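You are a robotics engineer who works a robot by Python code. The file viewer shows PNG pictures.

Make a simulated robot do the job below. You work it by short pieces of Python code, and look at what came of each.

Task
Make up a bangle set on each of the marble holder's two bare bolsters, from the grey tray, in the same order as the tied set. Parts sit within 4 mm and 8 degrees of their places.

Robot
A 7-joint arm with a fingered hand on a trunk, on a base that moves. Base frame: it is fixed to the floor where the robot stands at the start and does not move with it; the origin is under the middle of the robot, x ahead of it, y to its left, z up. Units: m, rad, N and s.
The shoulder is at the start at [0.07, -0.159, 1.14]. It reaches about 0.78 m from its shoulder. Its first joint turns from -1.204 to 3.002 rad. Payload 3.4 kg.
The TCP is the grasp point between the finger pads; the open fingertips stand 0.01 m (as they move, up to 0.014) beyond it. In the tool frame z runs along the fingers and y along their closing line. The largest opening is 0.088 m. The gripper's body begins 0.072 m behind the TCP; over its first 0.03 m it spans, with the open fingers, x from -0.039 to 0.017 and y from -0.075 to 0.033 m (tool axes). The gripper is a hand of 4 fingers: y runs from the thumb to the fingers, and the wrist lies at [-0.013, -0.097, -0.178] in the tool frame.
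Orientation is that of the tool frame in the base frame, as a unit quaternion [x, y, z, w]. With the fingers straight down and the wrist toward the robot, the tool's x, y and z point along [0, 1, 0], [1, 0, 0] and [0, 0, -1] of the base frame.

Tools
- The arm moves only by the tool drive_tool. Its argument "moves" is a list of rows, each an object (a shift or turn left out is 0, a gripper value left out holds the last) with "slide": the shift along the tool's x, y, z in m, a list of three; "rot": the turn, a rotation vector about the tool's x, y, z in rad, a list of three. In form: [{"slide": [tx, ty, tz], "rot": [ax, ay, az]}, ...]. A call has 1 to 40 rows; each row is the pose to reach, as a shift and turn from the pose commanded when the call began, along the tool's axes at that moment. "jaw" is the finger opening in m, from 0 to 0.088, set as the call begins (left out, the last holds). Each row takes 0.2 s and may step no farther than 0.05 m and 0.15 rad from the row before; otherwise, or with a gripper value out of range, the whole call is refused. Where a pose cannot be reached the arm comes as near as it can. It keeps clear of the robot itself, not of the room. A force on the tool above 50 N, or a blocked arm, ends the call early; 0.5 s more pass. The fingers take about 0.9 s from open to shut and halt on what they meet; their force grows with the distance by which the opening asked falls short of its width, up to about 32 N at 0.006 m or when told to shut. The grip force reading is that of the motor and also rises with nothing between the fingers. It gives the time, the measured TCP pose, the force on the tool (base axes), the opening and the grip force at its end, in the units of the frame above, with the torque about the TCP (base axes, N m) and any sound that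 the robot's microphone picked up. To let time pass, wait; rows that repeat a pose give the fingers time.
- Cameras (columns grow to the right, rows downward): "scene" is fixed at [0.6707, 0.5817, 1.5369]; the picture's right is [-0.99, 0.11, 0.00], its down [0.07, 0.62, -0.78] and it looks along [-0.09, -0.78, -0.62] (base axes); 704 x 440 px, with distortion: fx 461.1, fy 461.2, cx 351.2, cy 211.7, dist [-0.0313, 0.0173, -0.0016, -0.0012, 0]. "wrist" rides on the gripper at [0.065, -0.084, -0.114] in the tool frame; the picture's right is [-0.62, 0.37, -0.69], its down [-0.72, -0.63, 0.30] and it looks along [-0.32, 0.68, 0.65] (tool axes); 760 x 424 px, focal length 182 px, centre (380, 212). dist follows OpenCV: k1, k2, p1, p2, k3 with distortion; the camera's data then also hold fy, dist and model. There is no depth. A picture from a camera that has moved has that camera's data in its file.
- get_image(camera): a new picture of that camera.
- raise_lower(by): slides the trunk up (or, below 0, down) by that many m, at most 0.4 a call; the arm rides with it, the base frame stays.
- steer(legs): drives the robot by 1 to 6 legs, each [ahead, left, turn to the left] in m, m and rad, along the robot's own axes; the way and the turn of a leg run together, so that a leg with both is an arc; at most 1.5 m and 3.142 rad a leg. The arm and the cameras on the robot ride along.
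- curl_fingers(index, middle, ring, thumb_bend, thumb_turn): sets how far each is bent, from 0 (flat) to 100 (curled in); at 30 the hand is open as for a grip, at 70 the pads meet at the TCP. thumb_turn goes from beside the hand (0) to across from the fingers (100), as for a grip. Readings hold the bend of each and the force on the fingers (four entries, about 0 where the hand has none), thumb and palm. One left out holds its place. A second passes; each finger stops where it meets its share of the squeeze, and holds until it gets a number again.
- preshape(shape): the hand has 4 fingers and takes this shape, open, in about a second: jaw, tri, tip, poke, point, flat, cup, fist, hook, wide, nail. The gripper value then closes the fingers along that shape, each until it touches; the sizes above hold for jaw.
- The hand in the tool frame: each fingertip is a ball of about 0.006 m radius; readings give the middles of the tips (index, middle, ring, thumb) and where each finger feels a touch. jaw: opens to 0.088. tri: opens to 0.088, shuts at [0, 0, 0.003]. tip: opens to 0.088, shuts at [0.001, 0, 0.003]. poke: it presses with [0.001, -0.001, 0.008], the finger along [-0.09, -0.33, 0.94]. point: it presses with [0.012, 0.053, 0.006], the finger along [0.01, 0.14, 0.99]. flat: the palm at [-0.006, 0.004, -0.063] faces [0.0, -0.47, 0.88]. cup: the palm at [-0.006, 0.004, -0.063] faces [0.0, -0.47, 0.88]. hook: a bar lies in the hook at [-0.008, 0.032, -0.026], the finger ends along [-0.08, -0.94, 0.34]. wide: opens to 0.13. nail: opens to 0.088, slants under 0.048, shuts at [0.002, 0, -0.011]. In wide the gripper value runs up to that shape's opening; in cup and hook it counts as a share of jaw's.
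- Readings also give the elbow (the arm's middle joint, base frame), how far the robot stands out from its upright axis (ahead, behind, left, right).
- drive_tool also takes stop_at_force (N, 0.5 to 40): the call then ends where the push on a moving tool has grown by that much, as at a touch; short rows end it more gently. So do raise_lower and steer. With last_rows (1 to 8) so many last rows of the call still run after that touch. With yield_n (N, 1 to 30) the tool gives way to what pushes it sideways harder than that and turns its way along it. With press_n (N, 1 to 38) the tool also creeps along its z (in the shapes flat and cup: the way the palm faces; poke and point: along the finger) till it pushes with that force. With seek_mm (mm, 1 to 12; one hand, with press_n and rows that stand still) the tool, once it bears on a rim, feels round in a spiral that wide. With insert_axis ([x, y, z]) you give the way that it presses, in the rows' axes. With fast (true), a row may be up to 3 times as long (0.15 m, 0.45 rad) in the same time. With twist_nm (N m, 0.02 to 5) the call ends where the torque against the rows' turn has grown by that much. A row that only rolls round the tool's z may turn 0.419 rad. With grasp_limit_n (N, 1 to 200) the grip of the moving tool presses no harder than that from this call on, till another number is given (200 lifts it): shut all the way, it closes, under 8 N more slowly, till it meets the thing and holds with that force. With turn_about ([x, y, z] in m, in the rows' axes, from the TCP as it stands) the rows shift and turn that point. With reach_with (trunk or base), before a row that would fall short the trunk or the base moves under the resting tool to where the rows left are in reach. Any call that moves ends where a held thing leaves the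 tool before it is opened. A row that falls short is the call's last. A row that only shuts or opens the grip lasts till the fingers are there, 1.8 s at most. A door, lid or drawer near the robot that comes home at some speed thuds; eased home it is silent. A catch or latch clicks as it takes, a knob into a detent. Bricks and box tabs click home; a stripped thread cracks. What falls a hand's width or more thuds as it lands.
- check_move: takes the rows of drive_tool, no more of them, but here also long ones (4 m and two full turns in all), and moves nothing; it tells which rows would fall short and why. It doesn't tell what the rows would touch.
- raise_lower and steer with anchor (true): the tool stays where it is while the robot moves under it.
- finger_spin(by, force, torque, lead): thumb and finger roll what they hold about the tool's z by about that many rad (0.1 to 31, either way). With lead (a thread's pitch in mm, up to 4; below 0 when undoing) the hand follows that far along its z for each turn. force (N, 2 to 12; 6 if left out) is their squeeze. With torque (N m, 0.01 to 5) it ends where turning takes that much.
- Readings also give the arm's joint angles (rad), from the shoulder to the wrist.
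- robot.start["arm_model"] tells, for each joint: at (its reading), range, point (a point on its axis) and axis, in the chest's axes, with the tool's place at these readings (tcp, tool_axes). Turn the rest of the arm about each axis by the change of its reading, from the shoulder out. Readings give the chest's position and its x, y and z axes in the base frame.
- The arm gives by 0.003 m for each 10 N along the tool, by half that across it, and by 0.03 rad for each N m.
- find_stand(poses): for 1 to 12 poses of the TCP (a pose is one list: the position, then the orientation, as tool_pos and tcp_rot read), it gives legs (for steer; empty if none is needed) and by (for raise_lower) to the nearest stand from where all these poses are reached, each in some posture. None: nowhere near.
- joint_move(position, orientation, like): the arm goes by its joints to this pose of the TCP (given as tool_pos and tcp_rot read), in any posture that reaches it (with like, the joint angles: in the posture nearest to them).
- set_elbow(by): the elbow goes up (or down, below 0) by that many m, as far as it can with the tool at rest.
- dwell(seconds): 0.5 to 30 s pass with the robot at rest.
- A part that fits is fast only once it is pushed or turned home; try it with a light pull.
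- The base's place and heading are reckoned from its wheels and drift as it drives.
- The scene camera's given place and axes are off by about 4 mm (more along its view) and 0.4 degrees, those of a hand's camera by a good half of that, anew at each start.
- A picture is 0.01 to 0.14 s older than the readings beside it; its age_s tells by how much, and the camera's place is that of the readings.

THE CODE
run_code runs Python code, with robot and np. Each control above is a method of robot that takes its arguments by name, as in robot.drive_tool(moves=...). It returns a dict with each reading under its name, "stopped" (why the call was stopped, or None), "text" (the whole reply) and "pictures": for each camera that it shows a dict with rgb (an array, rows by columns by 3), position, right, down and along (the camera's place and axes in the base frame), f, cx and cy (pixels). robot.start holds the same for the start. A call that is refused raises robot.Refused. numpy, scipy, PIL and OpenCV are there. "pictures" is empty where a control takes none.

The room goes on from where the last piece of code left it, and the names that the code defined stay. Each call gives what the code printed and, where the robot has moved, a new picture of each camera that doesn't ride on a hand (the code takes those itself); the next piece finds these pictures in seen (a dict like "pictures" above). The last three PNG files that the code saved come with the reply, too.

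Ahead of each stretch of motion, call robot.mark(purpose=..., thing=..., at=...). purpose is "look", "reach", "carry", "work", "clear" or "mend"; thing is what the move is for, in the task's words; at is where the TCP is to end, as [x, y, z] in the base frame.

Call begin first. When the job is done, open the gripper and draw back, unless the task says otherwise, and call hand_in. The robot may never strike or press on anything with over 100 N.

Request:
begin()

```text
The code runs in /workdir/runs/start0.
time_s: 0.0
tool_pos: [0.3291, -0.518, 1.1496]
tcp_rot: [0.707, 0.707, 0.0, -0.001]
contact_force: [0.6, -0.3, -0.4]
torque: [0.01, 0.0, 0.03]
finger_gap: 0.0875
finger_force: 0.1
shape: jaw
bend: [30.0, 30.0, 30.0, 30.0, 97.0]
finger forces: [0.0, 0.0, 0.0, 0.0, 0.0, 0.1]
fingertips: [[0.005, 0.049, 0.002], [-0.0089, 0.0499, 0.0034], [-0.0235, 0.0497, 0.0003], [0.0003, -0.0499, 0.0003]]
joint angles: [2.731, 1.789, 1.34, 1.567, -1.682, -1.843, -0.225]
elbow: [0.063, -0.4371, 1.1076]
trunk travel left (down, up): [-0.763, 0.077]
robot x, y, heading: [0.0, 0.0001, -0.002]
stands out: [0.393, 0.225, 0.225, 0.573]
chest position: [-0.0002, -0.0016, 1.1394]
chest axes: [[1.0, 0.0, 0.0002], [0.0, 1.0, 0.0021], [-0.0002, -0.0021, 1.0]]
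at 0 s; pictures: scene
```

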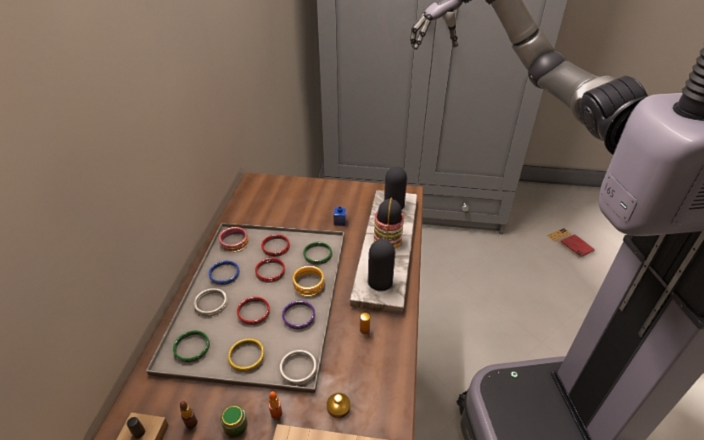

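```python
from PIL import Image
import cv2, json
print(robot.start.keys())
for k,v in robot.start.items():
    if k not in('pictures','text'): print(k,v)
p=robot.start['pictures']['scene']
print({k:v for k,v in p.items() if k!='rgb'})
im=Image.fromarray(p['rgb'])
im.save('s0.png')
im.crop((340,150,440,320)).resize((800,1360),Image.LANCZOS).save('a.png')
im.crop((140,210,360,400)).resize((1320,1140),Image.LANCZOS).save('b.png')
w=robot.get_image(camera='wrist')
print(w.keys())
print({k:v for k,v in w['pictures']['wrist'].items() if k!='rgb'})
Image.fromarray(w['pictures']['wrist']['rgb']).resize((1520,848)).save('c.png')
```

```text
dict_keys(['stopped', 'text', 'time_s', 'tool_pos', 'tcp_rot', 'contact_force', 'torque', 'finger_gap', 'finger_force', 'shape', 'bend', 'finger forces', 'fingertips', 'joint angles', 'elbow', 'trunk travel left (down, up)', 'robot x, y, heading', 'stands out', 'chest position', 'chest axes', 'pictures', 'arm_model'])
stopped None
time_s 0.0
tool_pos [0.3291, -0.518, 1.1496]
tcp_rot [0.707, 0.707, 0.0, -0.001]
contact_force [0.6, -0.3, -0.4]
torque [0.01, 0.0, 0.03]
finger_gap 0.0875
finger_force 0.1
shape jaw
bend [30.0, 30.0, 30.0, 30.0, 97.0]
finger forces [0.0, 0.0, 0.0, 0.0, 0.0, 0.1]
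fingertips [[0.005, 0.049, 0.002], [-0.0089, 0.0499, 0.0034], [-0.0235, 0.0497, 0.0003], [0.0003, -0.0499, 0.0003]]
joint angles [2.731, 1.789, 1.34, 1.567, -1.682, -1.843, -0.225]
elbow [0.063, -0.4371, 1.1076]
trunk travel left (down, up) [-0.763, 0.077]
robot x, y, heading [0.0, 0.0001, -0.002]
stands out [0.393, 0.225, 0.225, 0.573]
chest position [-0.0002, -0.0016, 1.1394]
chest axes [[1.0, 0.0, 0.0002], [0.0, 1.0, 0.0021], [-0.0002, -0.0021, 1.0]]
arm_model {'at': [2.73179, 1.78844, 1.34076, 1.56713, -1.68285, -1.84342, -0.22515], 'range': [[-1.15192, 2.96706], [-0.40143, 2.56563], [-2.56563, 2.56563], [0.03491, 2.51327], [-2.86234, 2.86234], [-2.00713, 2.00713], [-3.00197, 3.00197]], 'point': [[0.0702, -0.0898, 0.0004], [0.0702, -0.1564, 0.0006], [0.063, -0.2384, -0.0159], [0.0629, -0.4356, -0.0319], [0.1154, -0.4833, 0.0354], [0.2322, -0.5255, 0.1906], [0.2653, -0.5256, 0.1467]], 'axis': [[0.0, -1.0, 0.0021], [0.9171, -0.0008, -0.3986], [-0.0861, -0.9768, -0.196], [-0.8042, -0.048, 0.5925], [0.5878, -0.2122, 0.7807], [-0.1776, -0.9753, -0.1314], [0.6019, -0.002, -0.7986]], 'slides': [False, False, False, False, False, False, False], 'tcp': [0.3291, -0.5134, 0.0127], 'tool_axes': [[-0.0007, 1.0, -0.0031], [1.0, 0.0007, 0.0001], [0.0001, -0.0031, -1.0]]}
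{'position': array([0.6707, 0.5817, 1.5369]), 'right': array([-0.9934,  0.1148,  0.    ]), 'down': array([ 0.0717,  0.6201, -0.7812]), 'along': array([-0.0897, -0.776 , -0.6243]), 'f': 461.1, 'cx': 351.2, 'cy': 211.7, 'fy': 461.2, 'dist': array([-0.0313,  0.0173, -0.0016, -0.0012,  0.    ]), 'model': 'radial', 'age_s': 0.018}
dict_keys(['stopped', 'text', 'taken', 'pictures'])
{'position': array([ 0.2449, -0.4535,  1.2642]), 'right': array([ 0.3704, -0.6198,  0.6919]), 'down': array([-0.6291, -0.7154, -0.304 ]), 'along': array([ 0.6833, -0.3227, -0.6548]), 'f': 182.2, 'cx': 380.0, 'cy': 212.0, 'age_s': 0.042}
at 0 s; pictures: a.png, b.png, c.png
```

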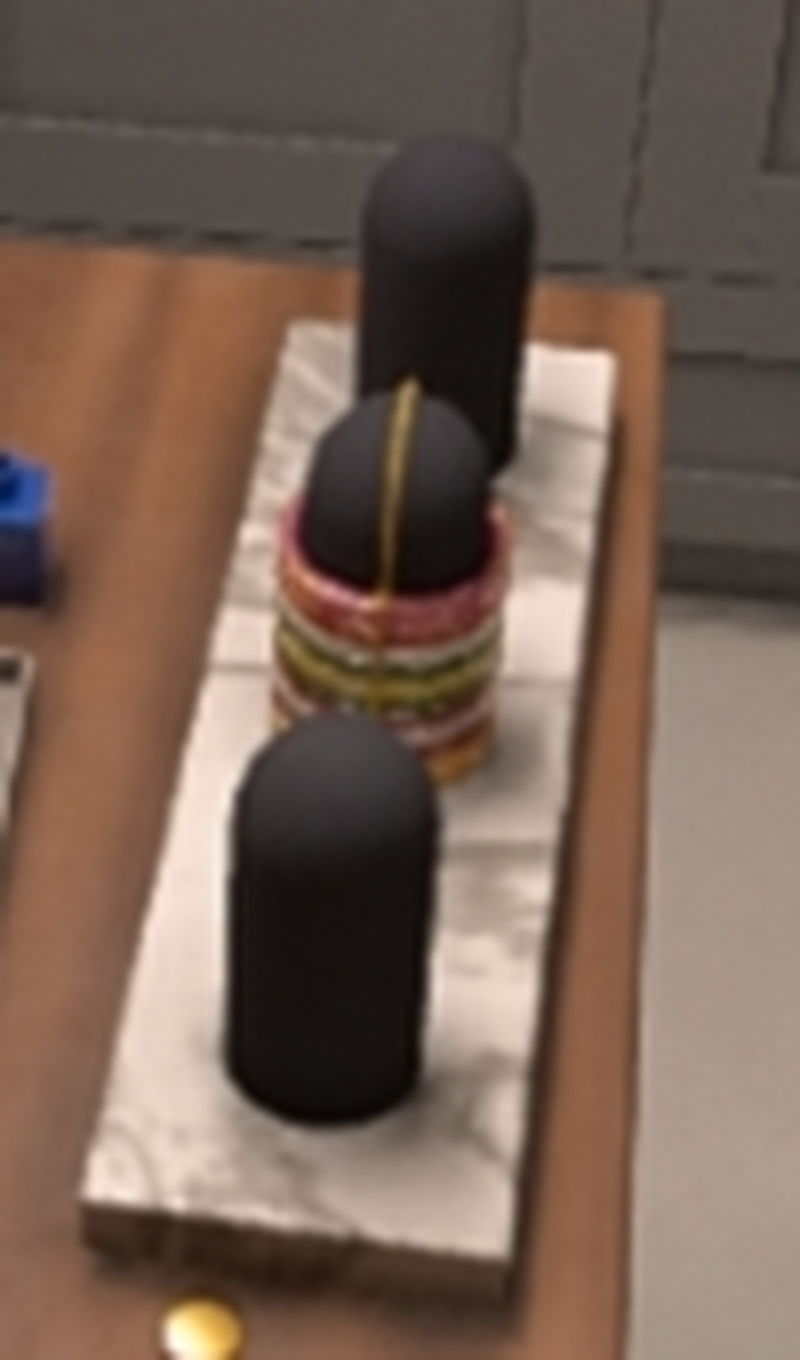

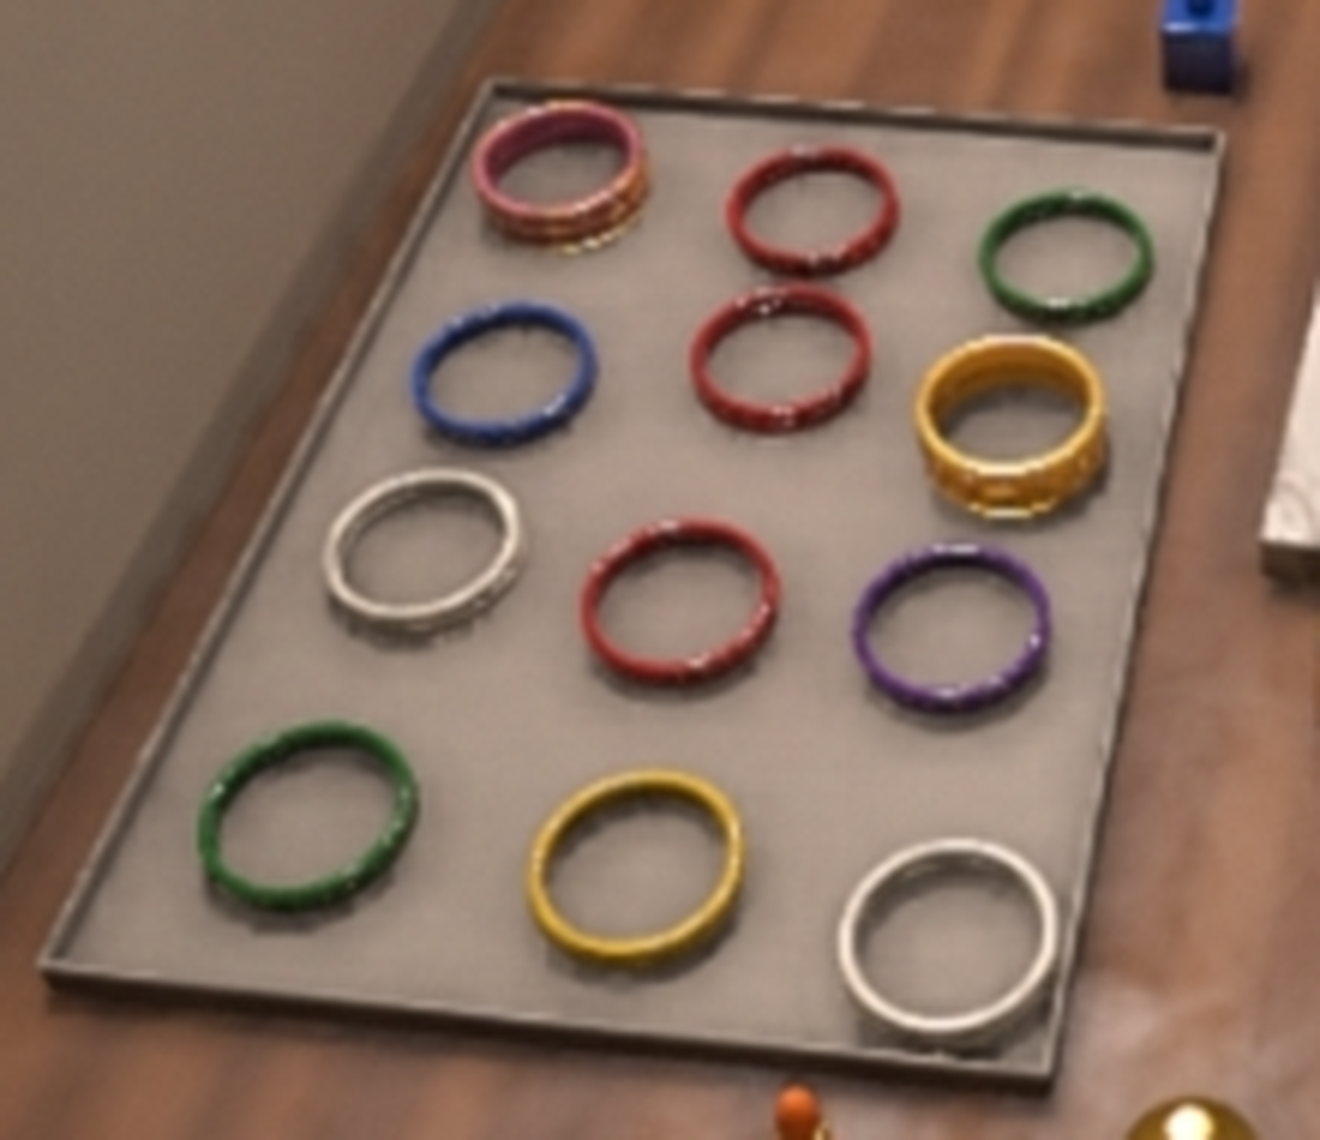

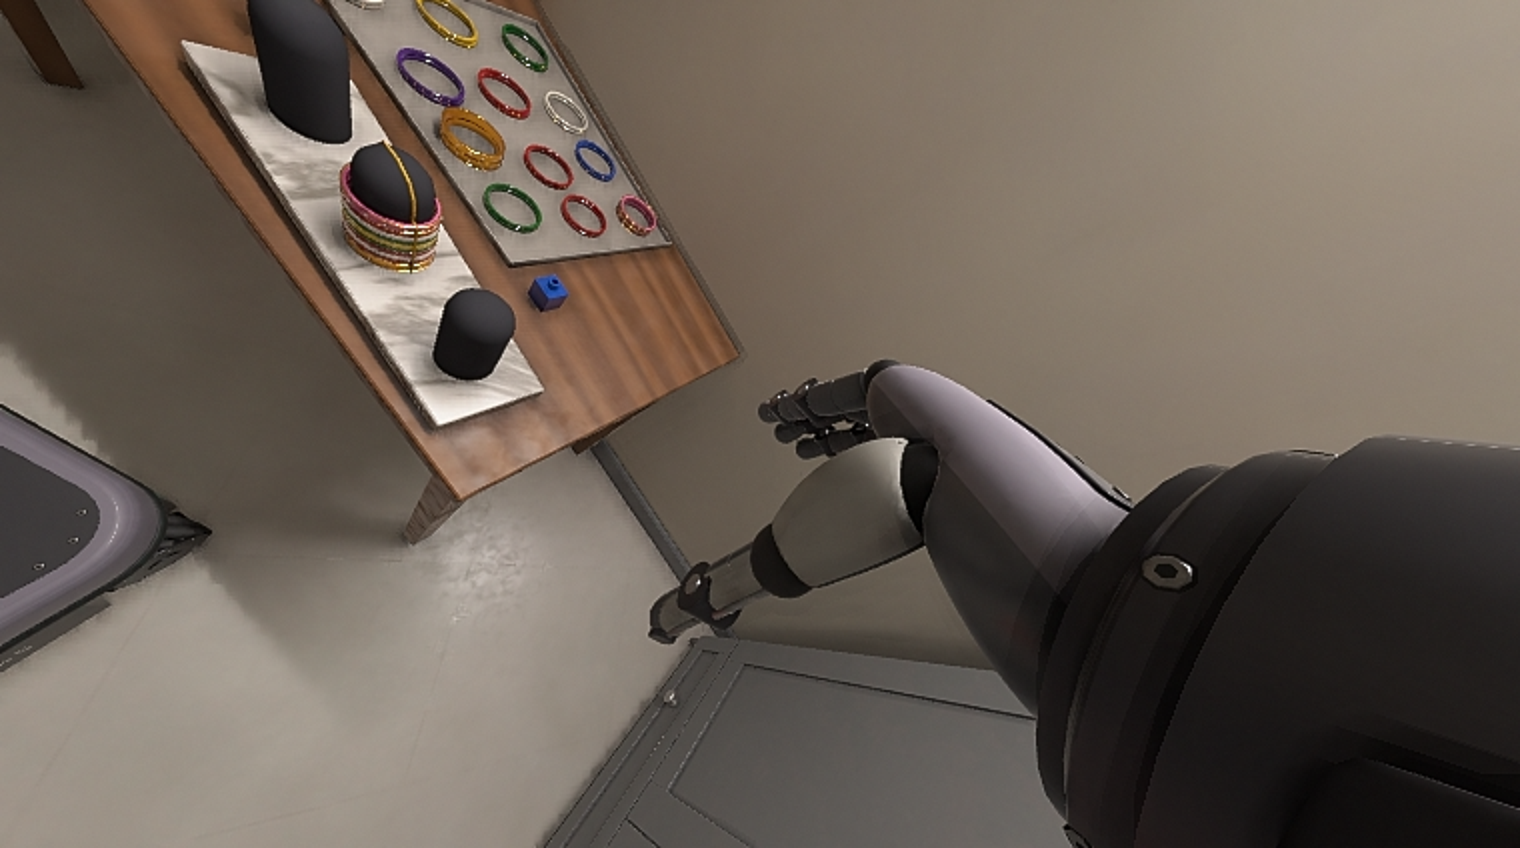

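```python
def grab(cam,n=1):
    ps=[robot.get_image(camera=cam)['pictures'][cam] for _ in range(n)]
    q=dict(ps[-1]); q['rgb']=np.mean([x['rgb'].astype(float) for x in ps],0).round().astype(np.uint8); return q
S0=grab('scene',8); W0=grab('wrist',8)
def crop(p,box,s,name,method=Image.BICUBIC):
    im=Image.fromarray(p['rgb']).crop(box); im=im.resize((im.width*s,im.height*s),method); im.save(name)
crop(S0,(365,190,415,260),16,'a.png')
crop(W0,(160,60,235,145),12,'b.png')
crop(W0,(160,0,350,140),7,'c.png')
```

```text
at 0 s; pictures: a.png, b.png, c.png
```

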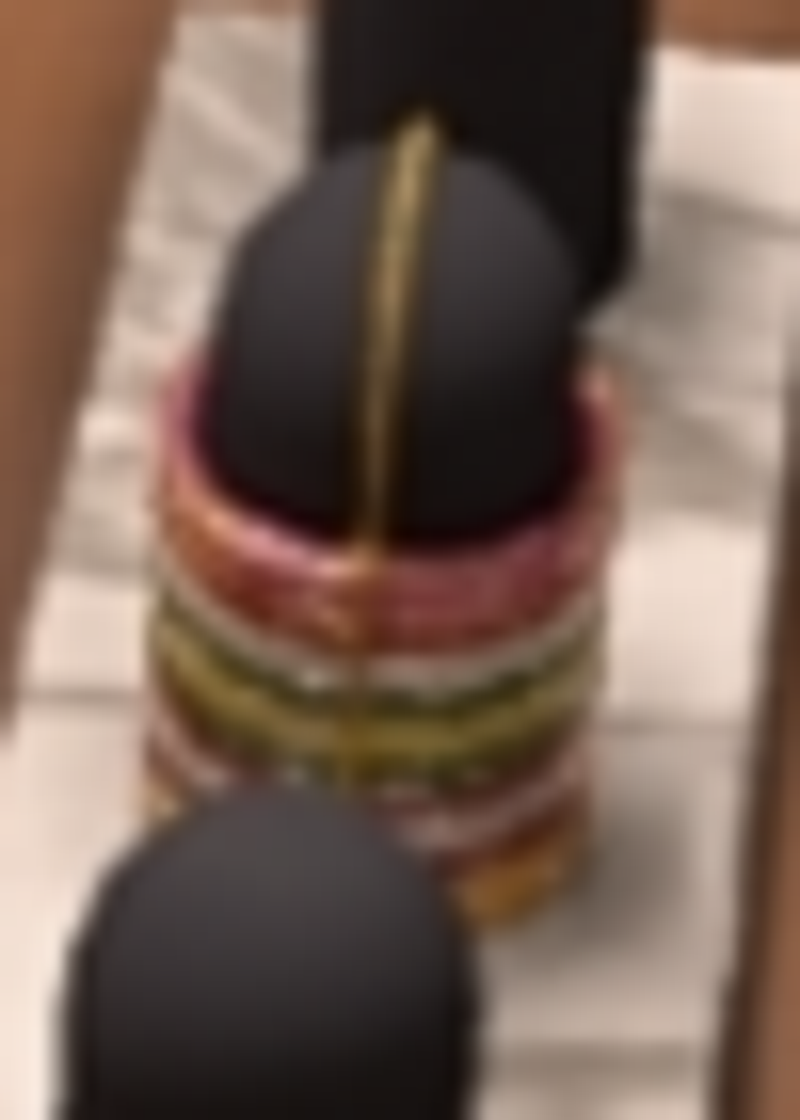

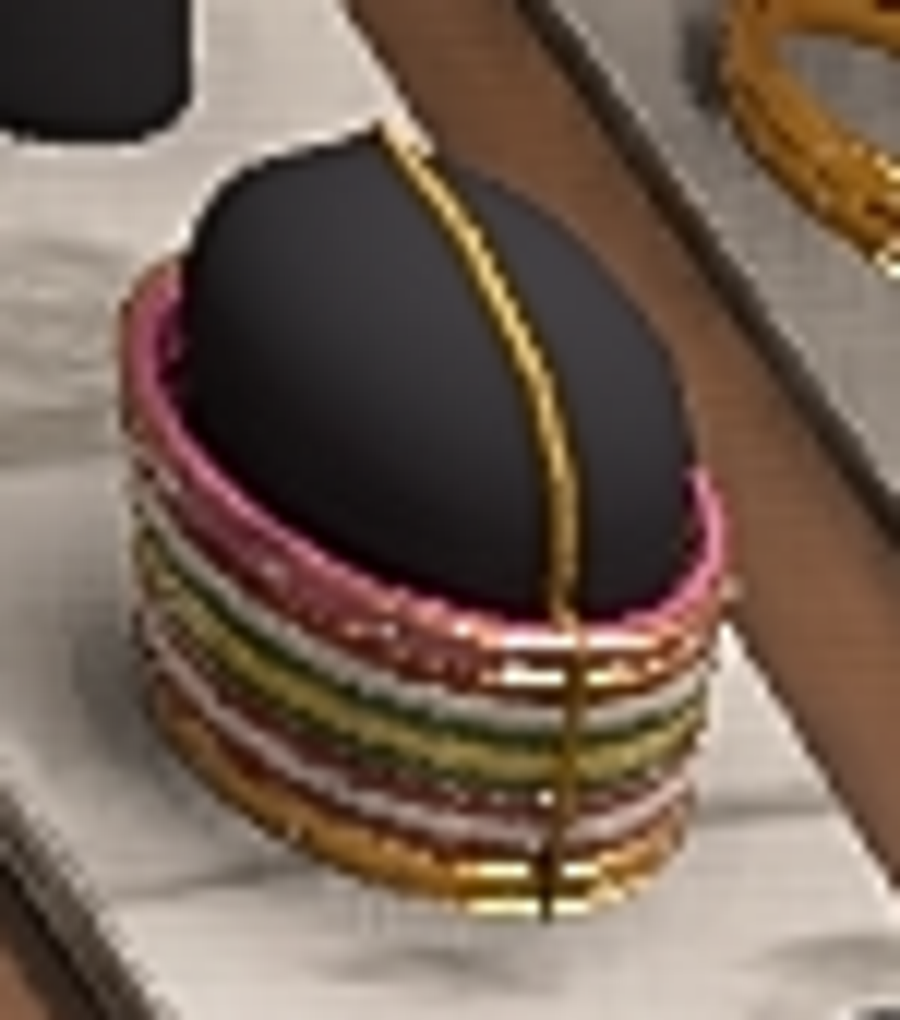

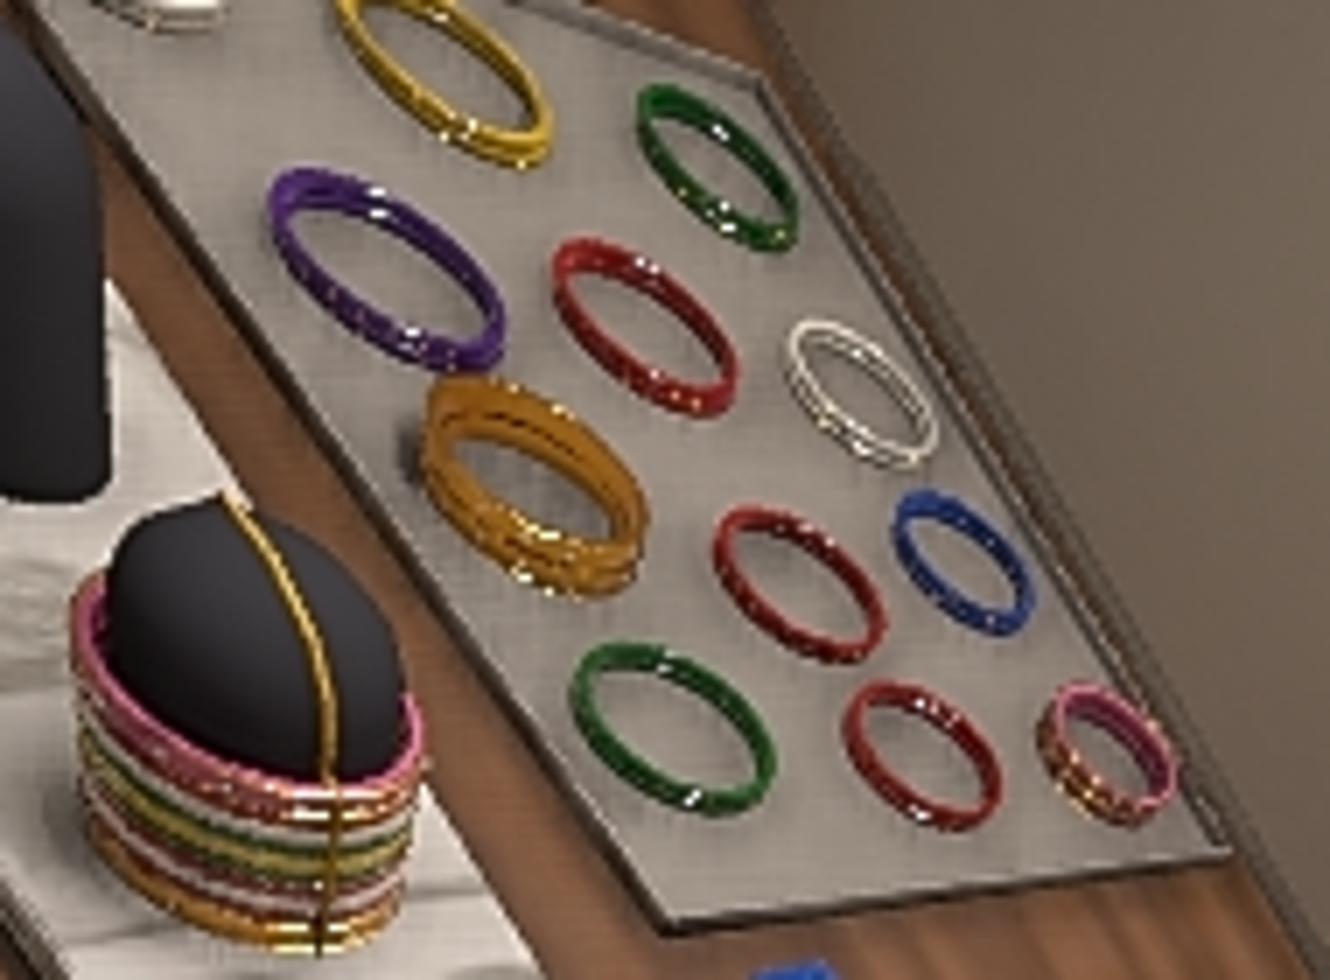

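```python
from scipy.spatial.transform import Rotation as Rot
from scipy.optimize import least_squares
np.set_printoptions(precision=4,suppress=True,linewidth=150)
def camR(p):
    M=np.array([p['right'],p['down'],p['along']],float)
    U,_,Vt=np.linalg.svd(M); return U@Vt
def Kof(p): return np.array([[p['f'],0,p['cx']],[0,p.get('fy',p['f']),p['cy']],[0,0,1.]])
def proj(p,X):
    X=np.atleast_2d(np.array(X,float)); c=(X-p['position'])@camR(p).T
    x=c[:,0]/c[:,2]; y=c[:,1]/c[:,2]
    if 'dist' in p:
        k1,k2,p1,p2,k3=p['dist']; r2=x*x+y*y; k=1+k1*r2+k2*r2**2+k3*r2**3
        x,y=x*k+2*p1*x*y+p2*(r2+2*x*x), y*k+p1*(r2+2*y*y)+2*p2*x*y
    return np.c_[x*p['f']+p['cx'],y*p.get('fy',p['f'])+p['cy']]
def ray(p,u,v):
    d=np.array(p['dist'],float) if 'dist' in p else np.zeros(5)
    n=cv2.undistortPoints(np.array([[[u,v]]],float),Kof(p),d)[0,0]
    r=camR(p).T@np.array([n[0],n[1],1]); return r/np.linalg.norm(r)
def onz(p,u,v,z):
    r=ray(p,u,v); return p['position']+r*(z-p['position'][2])/r[2]
def tri(obs):
    A=np.zeros((3,3));b=np.zeros(3)
    for p,u,v in obs:
        r=ray(p,u,v);M=np.eye(3)-np.outer(r,r);A+=M;b+=M@p['position']
    X=np.linalg.solve(A,b)
    return X,[ (proj(p,X)[0]-[u,v]).round(1) for p,u,v in obs]
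sb=lambda x,y:(140+x/6-.5,210+y/6-.5)
sa=lambda x,y:(340+x/8-.5,150+y/8-.5)
wc=lambda x,y:(160+x/7-.5,y/7-.5)
w2=lambda x,y:(x/2-.5,y/2-.5)
pairs={'tray far-right(near robot)':(sb(1222,132),wc(668,922)),
'tray far-left':(sb(490,82),wc(1228,848)),
'tray near-left':(sb(43,965),wc(760,75)),
'marble far l':(sa(292,322),w2(543,389)),
'marble far r':(sa(615,352),w2(438,425)),
'marble near r':(sa(510,1260),w2(181,41)),
'table corner r':(sa(662,292),w2(460,499)),
'green1':(sb(1066,255),wc(673,727)),'red1':(sb(813,210),wc(922,754)),'pink':(sb(562,172),wc(1108,755)),
'gold':(sb(1011,425),wc(533,487)),'red2':(sb(781,358),wc(800,584)),'blue':(sb(505,372),wc(963,561)),
'purple':(sb(952,627),wc(386,272)),'red3':(sb(680,600),wc(645,327)),'white1':(sb(425,550),wc(862,393)),'green2':(sb(308,815),wc(718,168))}
for k,(a,b) in pairs.items(): print(k,*tri([(S0,*a),(W0,*b)]))
```

```text
tray far-right(near robot) [ 0.5866 -0.2579  0.7959] [array([2.7, 1.6]), array([ 3.4, -0.4])]
tray far-left [ 0.8871 -0.3232  0.7951] [array([1.9, 2.1]), array([ 1.7, -0.4])]
tray near-left [0.978  0.0816 0.7977] [array([2.6, 2.1]), array([ 1.8, -0.1])]
marble far l [ 0.483  -0.4042  0.8076] [array([2.5, 1.4]), array([ 3.4, -0.9])]
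marble far r [ 0.379  -0.3749  0.8095] [array([2.6, 0.9]), array([ 4.6, -1.2])]
marble near r [ 0.4915 -0.0042  0.8074] [array([2.9, 0.8]), array([5.9, 1.4])]
table corner r [ 0.3448 -0.4401  0.7851] [array([2.6, 0.8]), array([ 4.4, -1.7])]
green1 [ 0.6537 -0.1936  0.795 ] [array([2.8, 1.9]), array([ 3.2, -0.3])]
red1 [ 0.7517 -0.2302  0.7946] [array([2.5, 2.1]), array([ 2.5, -0.4])]
pink [ 0.8518 -0.2597  0.7985] [array([2.1, 2. ]), array([ 1.9, -0.4])]
gold [ 0.6788 -0.1032  0.7999] [array([2.9, 1.8]), array([ 3.2, -0. ])]
red2 [ 0.7627 -0.1505  0.7949] [array([2.6, 2. ]), array([ 2.5, -0.2])]
blue [ 0.8639 -0.1538  0.7952] [array([2.4, 2.2]), array([ 2.1, -0.3])]
purple [ 0.7019 -0.0183  0.7946] [array([3.4, 2. ]), array([3.7, 0.3])]
red3 [ 0.7938 -0.0392  0.7953] [array([3. , 2.2]), array([ 2.8, -0. ])]
white1 [ 0.8835 -0.0713  0.7956] [array([2.4, 2. ]), array([ 2. , -0.2])]
green2 [0.9068 0.0347 0.7951] [array([2.9, 2.3]), array([ 2.3, -0.1])]
at 0 s; pictures: none, as the robot has not moved
```

```python
def Rq(q): return Rot.from_quat(q).as_matrix()
R0=Rq(robot.start['tcp_rot']); P0=np.array(robot.start['tool_pos'])
tips=np.array(robot.start['fingertips'])@R0.T+P0
def overlay(p,box,s,name,pts=(),lines=(),method=Image.BICUBIC):
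    im=Image.fromarray(p['rgb']).crop(box); im=np.array(im.resize((im.width*s,im.height*s),method))
    f=lambda uv:((uv+.5-np.array(box[:2]))*s)
    for X in pts:
        for q in f(proj(p,X)): cv2.circle(im,(int(q[0]),int(q[1])),3,(0,255,255),-1)
    for X in lines:
        cv2.polylines(im,[np.round(f(proj(p,X))).astype(np.int32)],False,(0,255,255),1,cv2.LINE_AA)
    Image.fromarray(im).save(name)
overlay(S0,(400,0,480,60),14,'a.png',pts=[tips])
overlay(W0,(310,170,480,335),7,'b.png',pts=[tips])
print(proj(S0,tips),proj(W0,tips))
# bolsters
for nm,base,top in [('near',sa(322,1122),sa(340,712))]:
    print(onz(S0,*base,0.807), onz(S0,*sa(226,1060),0.807),onz(S0,*sa(420,1070),0.807))
for z in (0.88,0.89,0.9,0.91): print(z,onz(S0,*sa(336,815),z),onz(S0,*sa(448,228),z),onz(W0,*w2(480,322),z))
crop(W0,(80,0,290,220),5,'c.png')
```

```text
[[418.8759  49.0482]
 [417.1687  47.6888]
 [416.0166  44.4282]
 [457.7759  46.1929]] [[385.3593 206.3667]
 [392.7224 215.8202]
 [402.9242 224.7624]
 [338.8477 302.4571]]
[ 0.5365 -0.0585  0.807 ] [ 0.5583 -0.0831  0.807 ] [ 0.5076 -0.0735  0.807 ]
0.88 [ 0.5293 -0.0975  0.88  ] [ 0.4501 -0.3568  0.88  ] [ 0.4455 -0.3289  0.88  ]
0.89 [ 0.5314 -0.0872  0.89  ] [ 0.4535 -0.3425  0.89  ] [ 0.4403 -0.3322  0.89  ]
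0.9 [ 0.5336 -0.0769  0.9   ] [ 0.4569 -0.3282  0.9   ] [ 0.435  -0.3354  0.9   ]
0.91 [ 0.5358 -0.0665  0.91  ] [ 0.4602 -0.3139  0.91  ] [ 0.4298 -0.3387  0.91  ]
at 0 s; pictures: a.png, b.png, c.png
```

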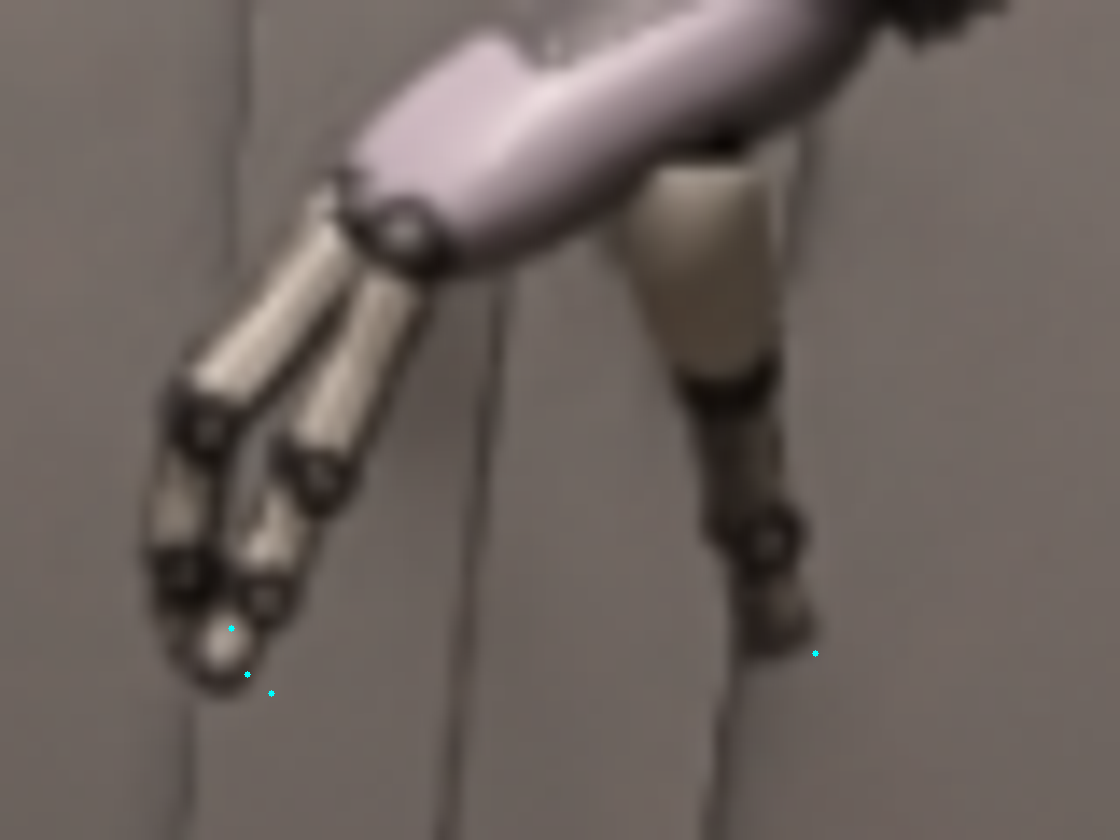

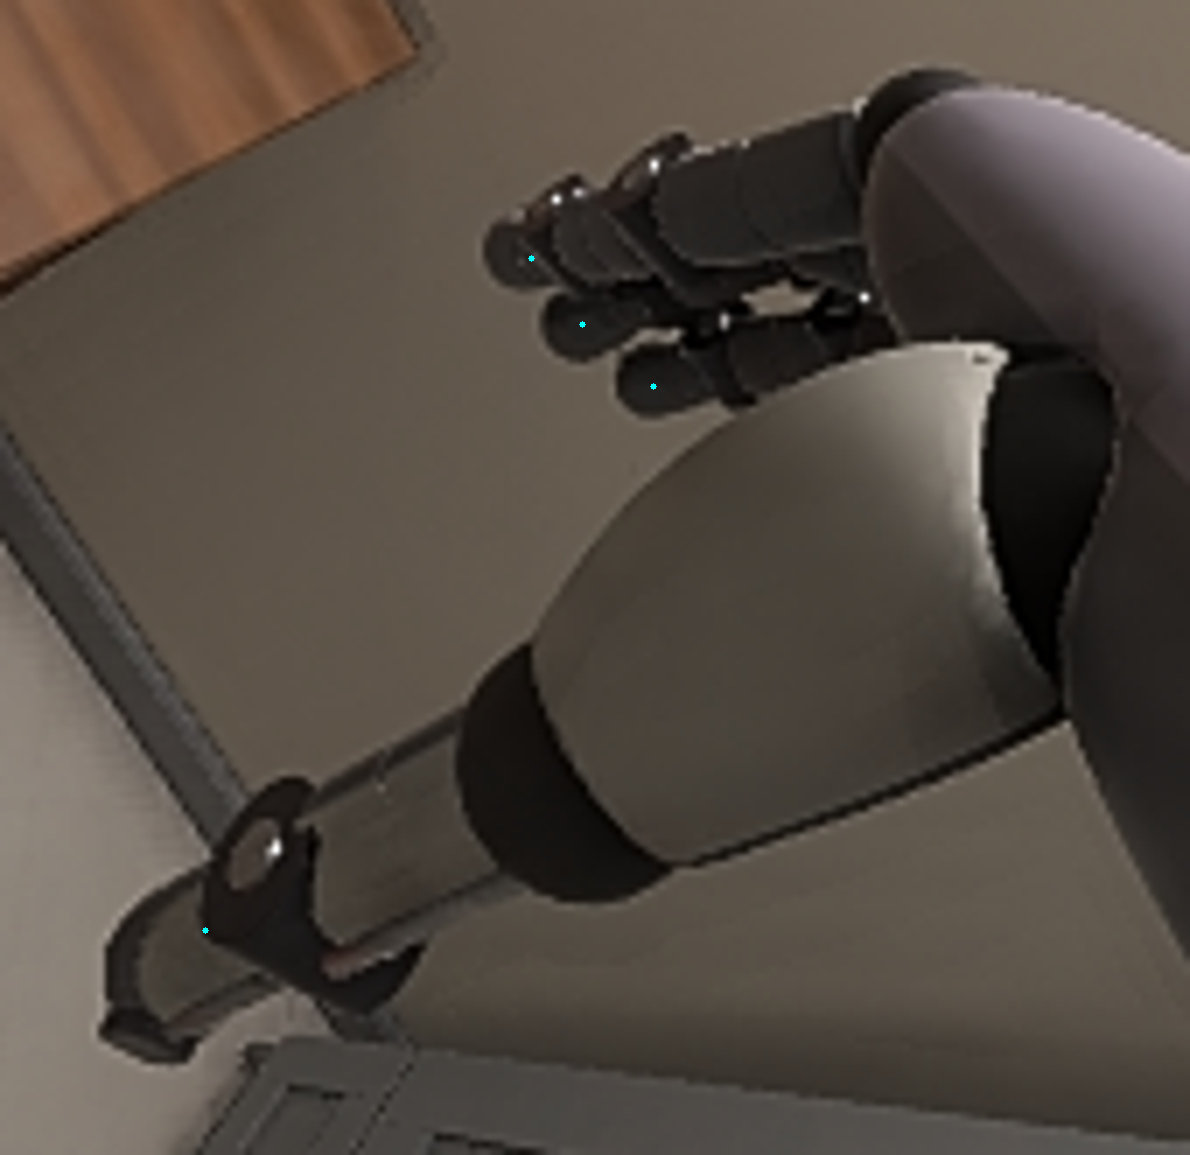

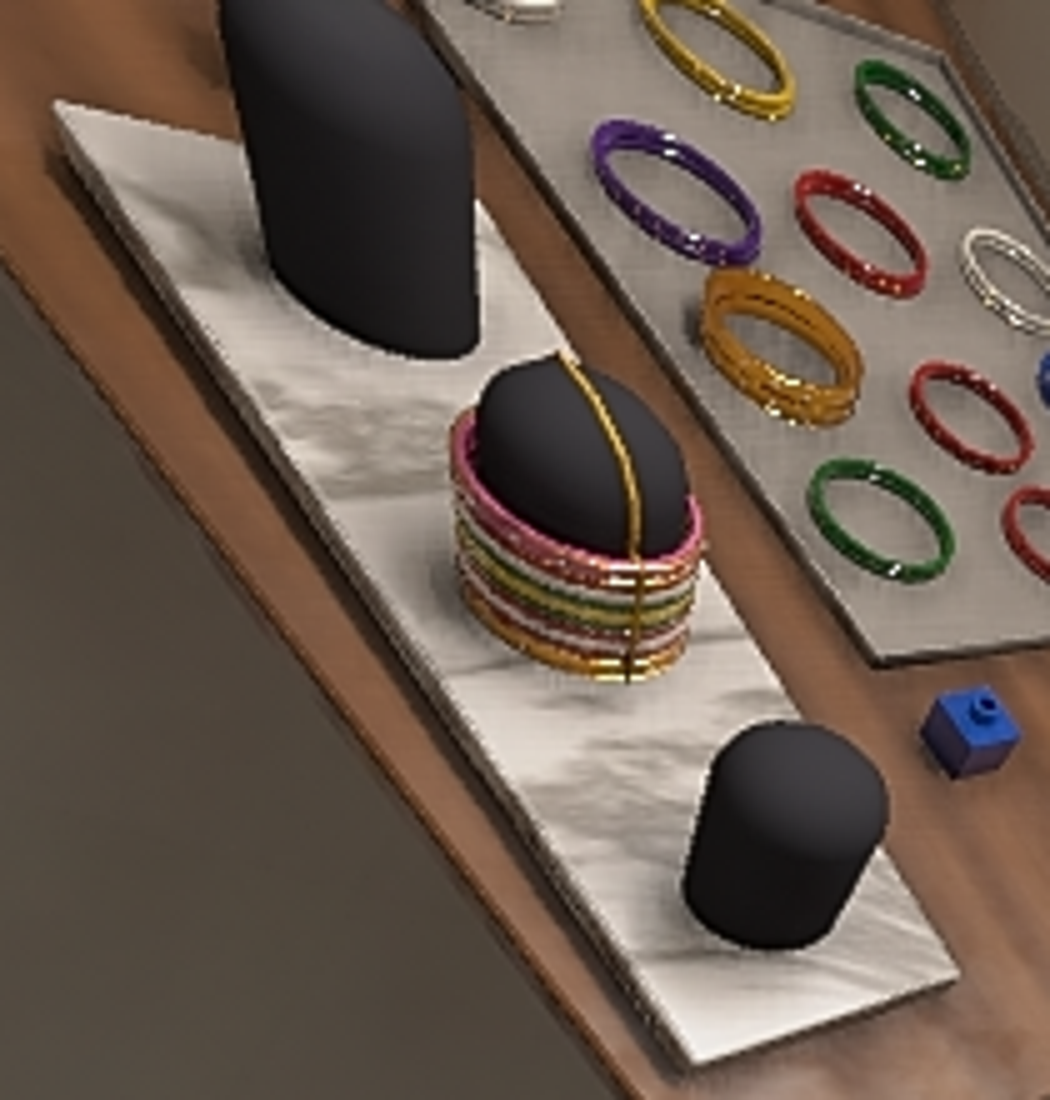

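```python
def corr(p,d):
    q=dict(p); M=camR(p); M2=M@Rot.from_rotvec(M.T@d[3:6]).as_matrix().T
    q['position']=p['position']+M.T@d[:3]; q['right'],q['down'],q['along']=M2; return q
names=list(pairs)
X0=np.array([tri([(S0,*pairs[k][0]),(W0,*pairs[k][1])])[0] for k in names])
sh=lambda x,y:(400+x/14-.5,y/14-.5); wh=lambda x,y:(310+x/7-.5,170+y/7-.5)
thin=['green1','red1','red2','blue','purple','red3','white1','green2']
def res(v):
    s=corr(S0,v[:6]); w=corr(W0,v[6:12]); X=v[12:].reshape(-1,3); r=[]
    for k,x in zip(names,X):
        r+=list((proj(s,x)[0]-pairs[k][0])/.4)+list((proj(w,x)[0]-pairs[k][1])/.4)
    r+=list((proj(s,tips[0])[0]-sh(222,662))/.8)+list((proj(s,tips[3])[0]-sh(776,622))/.8)
    r+=list((proj(w,tips[1])[0]-wh(578,324))/.6)+list((proj(w,tips[2])[0]-wh(651,382))/.6)+list((proj(w,tips[0])[0]-wh(520,253))/.6)
    z=np.array([X[names.index(k),2] for k in thin]); r+=list((z-z.mean())/.0007)
    r+=list(v[:3]/[.004,.004,.006])+list(v[3:6]/.007)+list(v[6:9]/.0023)+list(v[9:12]/.004)
    return np.array(r)
o=least_squares(res,np.r_[np.zeros(12),X0.ravel()],x_scale=0.001)
print(o.cost,o.x[:12]); dS=o.x[:6].copy(); dW=o.x[6:12].copy()
for k,x in zip(names,o.x[12:].reshape(-1,3)): print(k,x)
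Sc=corr(S0,dS); Wc=corr(W0,dW)
def ortho(p,z,x0,x1,y0,y1,res=0.0005):
    xs=np.arange(x1,x0,-res); ys=np.arange(y1,y0,-res)
    Y,X=np.meshgrid(ys,xs); uv=proj(p,np.c_[X.ravel(),Y.ravel(),np.full(X.size,z)]).astype(np.float32)
    return cv2.remap(p['rgb'],uv[:,0].reshape(X.shape),uv[:,1].reshape(X.shape),cv2.INTER_CUBIC)
Image.fromarray(ortho(Sc,0.79,0.3,1.05,-0.5,0.3,0.0006)).save('a.png')
print(onz(Sc,462,400,0.05),onz(Sc,480,368,0.2),onz(Sc,560,360,0.2))
```

```text
8.07667974892471 [ 0.0019  0.0015  0.0003 -0.0045  0.0071 -0.0028  0.0008  0.0005  0.002  -0.0001  0.0016  0.0012]
tray far-right(near robot) [ 0.5829 -0.2568  0.7928]
tray far-left [ 0.8818 -0.3231  0.792 ]
tray near-left [0.9748 0.0813 0.794 ]
marble far l [ 0.4789 -0.4029  0.8042]
marble far r [ 0.3753 -0.3734  0.8053]
marble near r [ 0.4892 -0.002   0.8041]
table corner r [ 0.3406 -0.4387  0.7803]
green1 [ 0.6502 -0.1927  0.792 ]
red1 [ 0.7476 -0.2298  0.7919]
pink [ 0.847  -0.2597  0.7953]
gold [ 0.6756 -0.1024  0.7969]
red2 [ 0.7589 -0.1502  0.7919]
blue [ 0.8599 -0.154   0.792 ]
purple [ 0.6991 -0.0172  0.7919]
red3 [ 0.7907 -0.0389  0.7921]
white1 [ 0.8798 -0.0715  0.792 ]
green2 [0.9038 0.0346 0.792 ]
[ 0.1845 -0.1809  0.05  ] [ 0.1412 -0.2049  0.2   ] [-0.1352 -0.2009  0.2   ]
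at 0 s; pictures: a.png
```

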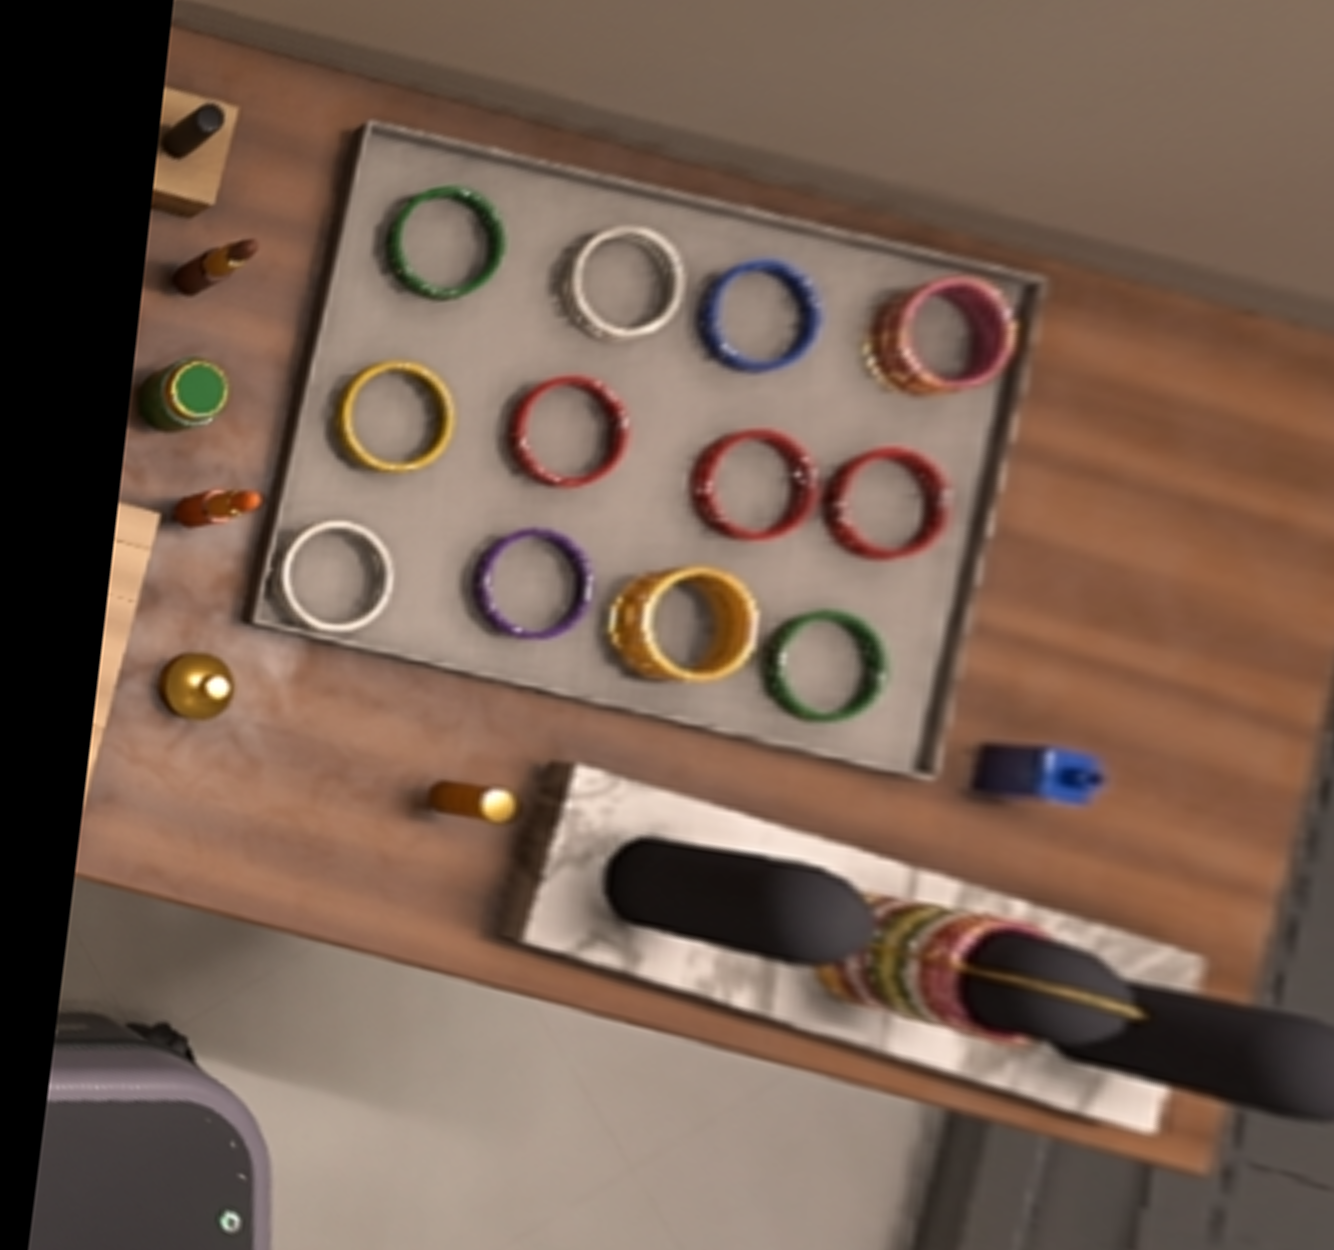

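```python
AM=robot.start['arm_model']
q0=np.array(AM['at']); JP=np.array(AM['point']); JA=np.array(AM['axis']); JA/=np.linalg.norm(JA,axis=1)[:,None]
JR=np.array(AM['range']); T0p=np.array(AM['tcp']); T0R=np.array(AM['tool_axes']).T
def rod(a,t):
    K=np.array([[0,-a[2],a[1]],[a[2],0,-a[0]],[-a[1],a[0],0]]); return np.eye(3)+np.sin(t)*K+(1-np.cos(t))*K@K
def fk(q):
    R=np.eye(3);t=np.zeros(3);P=[];A=[]
    for i in range(7):
        P.append(R@JP[i]+t);A.append(R@JA[i])
        Ri=rod(JA[i],q[i]-q0[i]); t=R@(JP[i]-Ri@JP[i])+t; R=R@Ri
    return R@T0p+t,R@T0R,np.array(P),np.array(A)
def ik(p,R,q,n=80,mid=0.05):
    q=q.copy(); qm=JR.mean(1); qs=(JR[:,1]-JR[:,0])/2
    for it in range(n):
        x,Rx,P,A=fk(q); e=np.r_[p-x,0.2*Rot.from_matrix(R@Rx.T).as_rotvec()]
        J=np.vstack([np.cross(A,x-P).T,0.2*A.T]); Ji=J.T@np.linalg.inv(J@J.T+1e-4*np.eye(6))
        dq=Ji@e
        if it<n-15: dq+=(np.eye(7)-Ji@J)@(-mid*((q-qm)/qs)**5*4)
        dq*=min(1,0.3/np.abs(dq).max()); q=np.clip(q+dq,JR[:,0],JR[:,1])
    return q,np.linalg.norm(e)
def Ryaw(deg):
    a=np.radians(deg); y=np.array([np.cos(a),np.sin(a),0]); z=np.array([0,0,-1.]); return np.c_[np.cross(y,z),y,z]
piles={k:o.x[12:].reshape(-1,3)[names.index(k)][:2].copy() for k in thin+['gold','pink']}
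piles['yellow']=onz(Sc,*sb(637,868),0.792)[:2]; piles['white2']=onz(Sc,*sb(948,942),0.792)[:2]
TC=[o.x[12:].reshape(-1,3)[i][:2] for i in (0,1,2)]+[onz(Sc,*sb(1053,1075),0.793)[:2]]
print(piles['yellow'],piles['white2'],TC)
def segd(p,a,b):
    t=np.clip((p-a)@(b-a)/((b-a)@(b-a)),0,1); return np.linalg.norm(p-a-t*(b-a))
bol={'A':np.array([0.528,-0.076]),'M':np.array([0.485,-0.205]),'B':np.array([0.445,-0.333])}
def clear(k,yaw,gap=0.080,skip=()):
    R=Ryaw(yaw); h=gap/2+0.006; out=[]
    for t in [(0.007,h),(-0.007,h),(-0.0215,h),(0.002,-h)]:
        p=piles[k]+(R@[t[0],t[1],0])[:2]
        d=[np.linalg.norm(p-piles[j])-0.0345-0.006 for j in piles if j!=k and j not in skip]+[segd(p,TC[i],TC[(i+1)%4])-0.002-0.006 for i in range(4)]
        out.append(min(d))
    cam=piles[k]+(R@[0.065,-0.084,0])[:2]
    return min(out),min(np.linalg.norm(cam-b) for b in bol.values())-0.026
yaws=list(range(-75,91,15)); print('      ',yaws)
for k in piles: print(k.ljust(7),[int(1000*clear(k,y)[0]) for y in yaws],'cam',[int(1000*clear(k,y)[1]) for y in yaws] if k in('gold','green1','white2') else '')
print(np.linalg.norm(JP[5]-JP[3]),np.linalg.norm(JP[3]-JP[1]), T0R.T@(JP[5]-T0p))
```

```text
[0.7997 0.0654] [0.7047 0.1022] [array([ 0.5829, -0.2568]), array([ 0.8818, -0.3231]), array([0.9748, 0.0813]), array([0.6757, 0.1502])]
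       [-75, -60, -45, -30, -15, 0, 15, 30, 45, 60, 75, 90]
green1  [17, 13, 5, 0, -2, -1, 1, 8, 12, 7, 7, 4] cam [138, 110, 83, 57, 40, 38, 53, 39, 33, 46, 69, 97]
red1    [0, 5, 11, 16, 17, 13, 13, 15, 4, -3, -6, -6] cam 
red2    [-10, -7, 2, 9, 11, 14, 10, 10, 13, 2, -4, -5] cam 
blue    [7, 14, 8, 5, 5, 1, 0, 2, 5, -1, -1, -3] cam 
purple  [-2, 3, 13, 7, 6, 5, 3, 8, 14, 5, 1, 4] cam 
red3    [21, 19, 11, 7, 7, 3, 5, 12, 24, 20, 17, 17] cam 
white1  [-6, 0, 7, 4, 4, 0, 0, 2, 7, 3, -1, 0] cam 
green2  [11, 14, 8, 4, 4, 1, 0, 2, 8, 7, 7, 3] cam 
gold    [3, 9, 9, 4, 2, 2, 6, 12, 7, 1, 2, -1] cam [175, 154, 129, 103, 75, 48, 25, 18, 32, 56, 84, 100]
pink    [-4, -2, -2, -5, -6, -6, -5, -7, -2, 3, 0, 1] cam 
yellow  [5, 11, 20, 16, 15, 18, 17, 10, 4, 0, 0, -2] cam 
white2  [-6, -2, -6, -3, -1, -1, -5, -4, -5, -6, -3, -5] cam [325, 315, 301, 282, 259, 234, 206, 179, 153, 132, 120, 120]
0.29368477999378856 0.2811799779500667 [-0.0126 -0.0969 -0.1779]
at 0 s; pictures: none, as the robot has not moved
```

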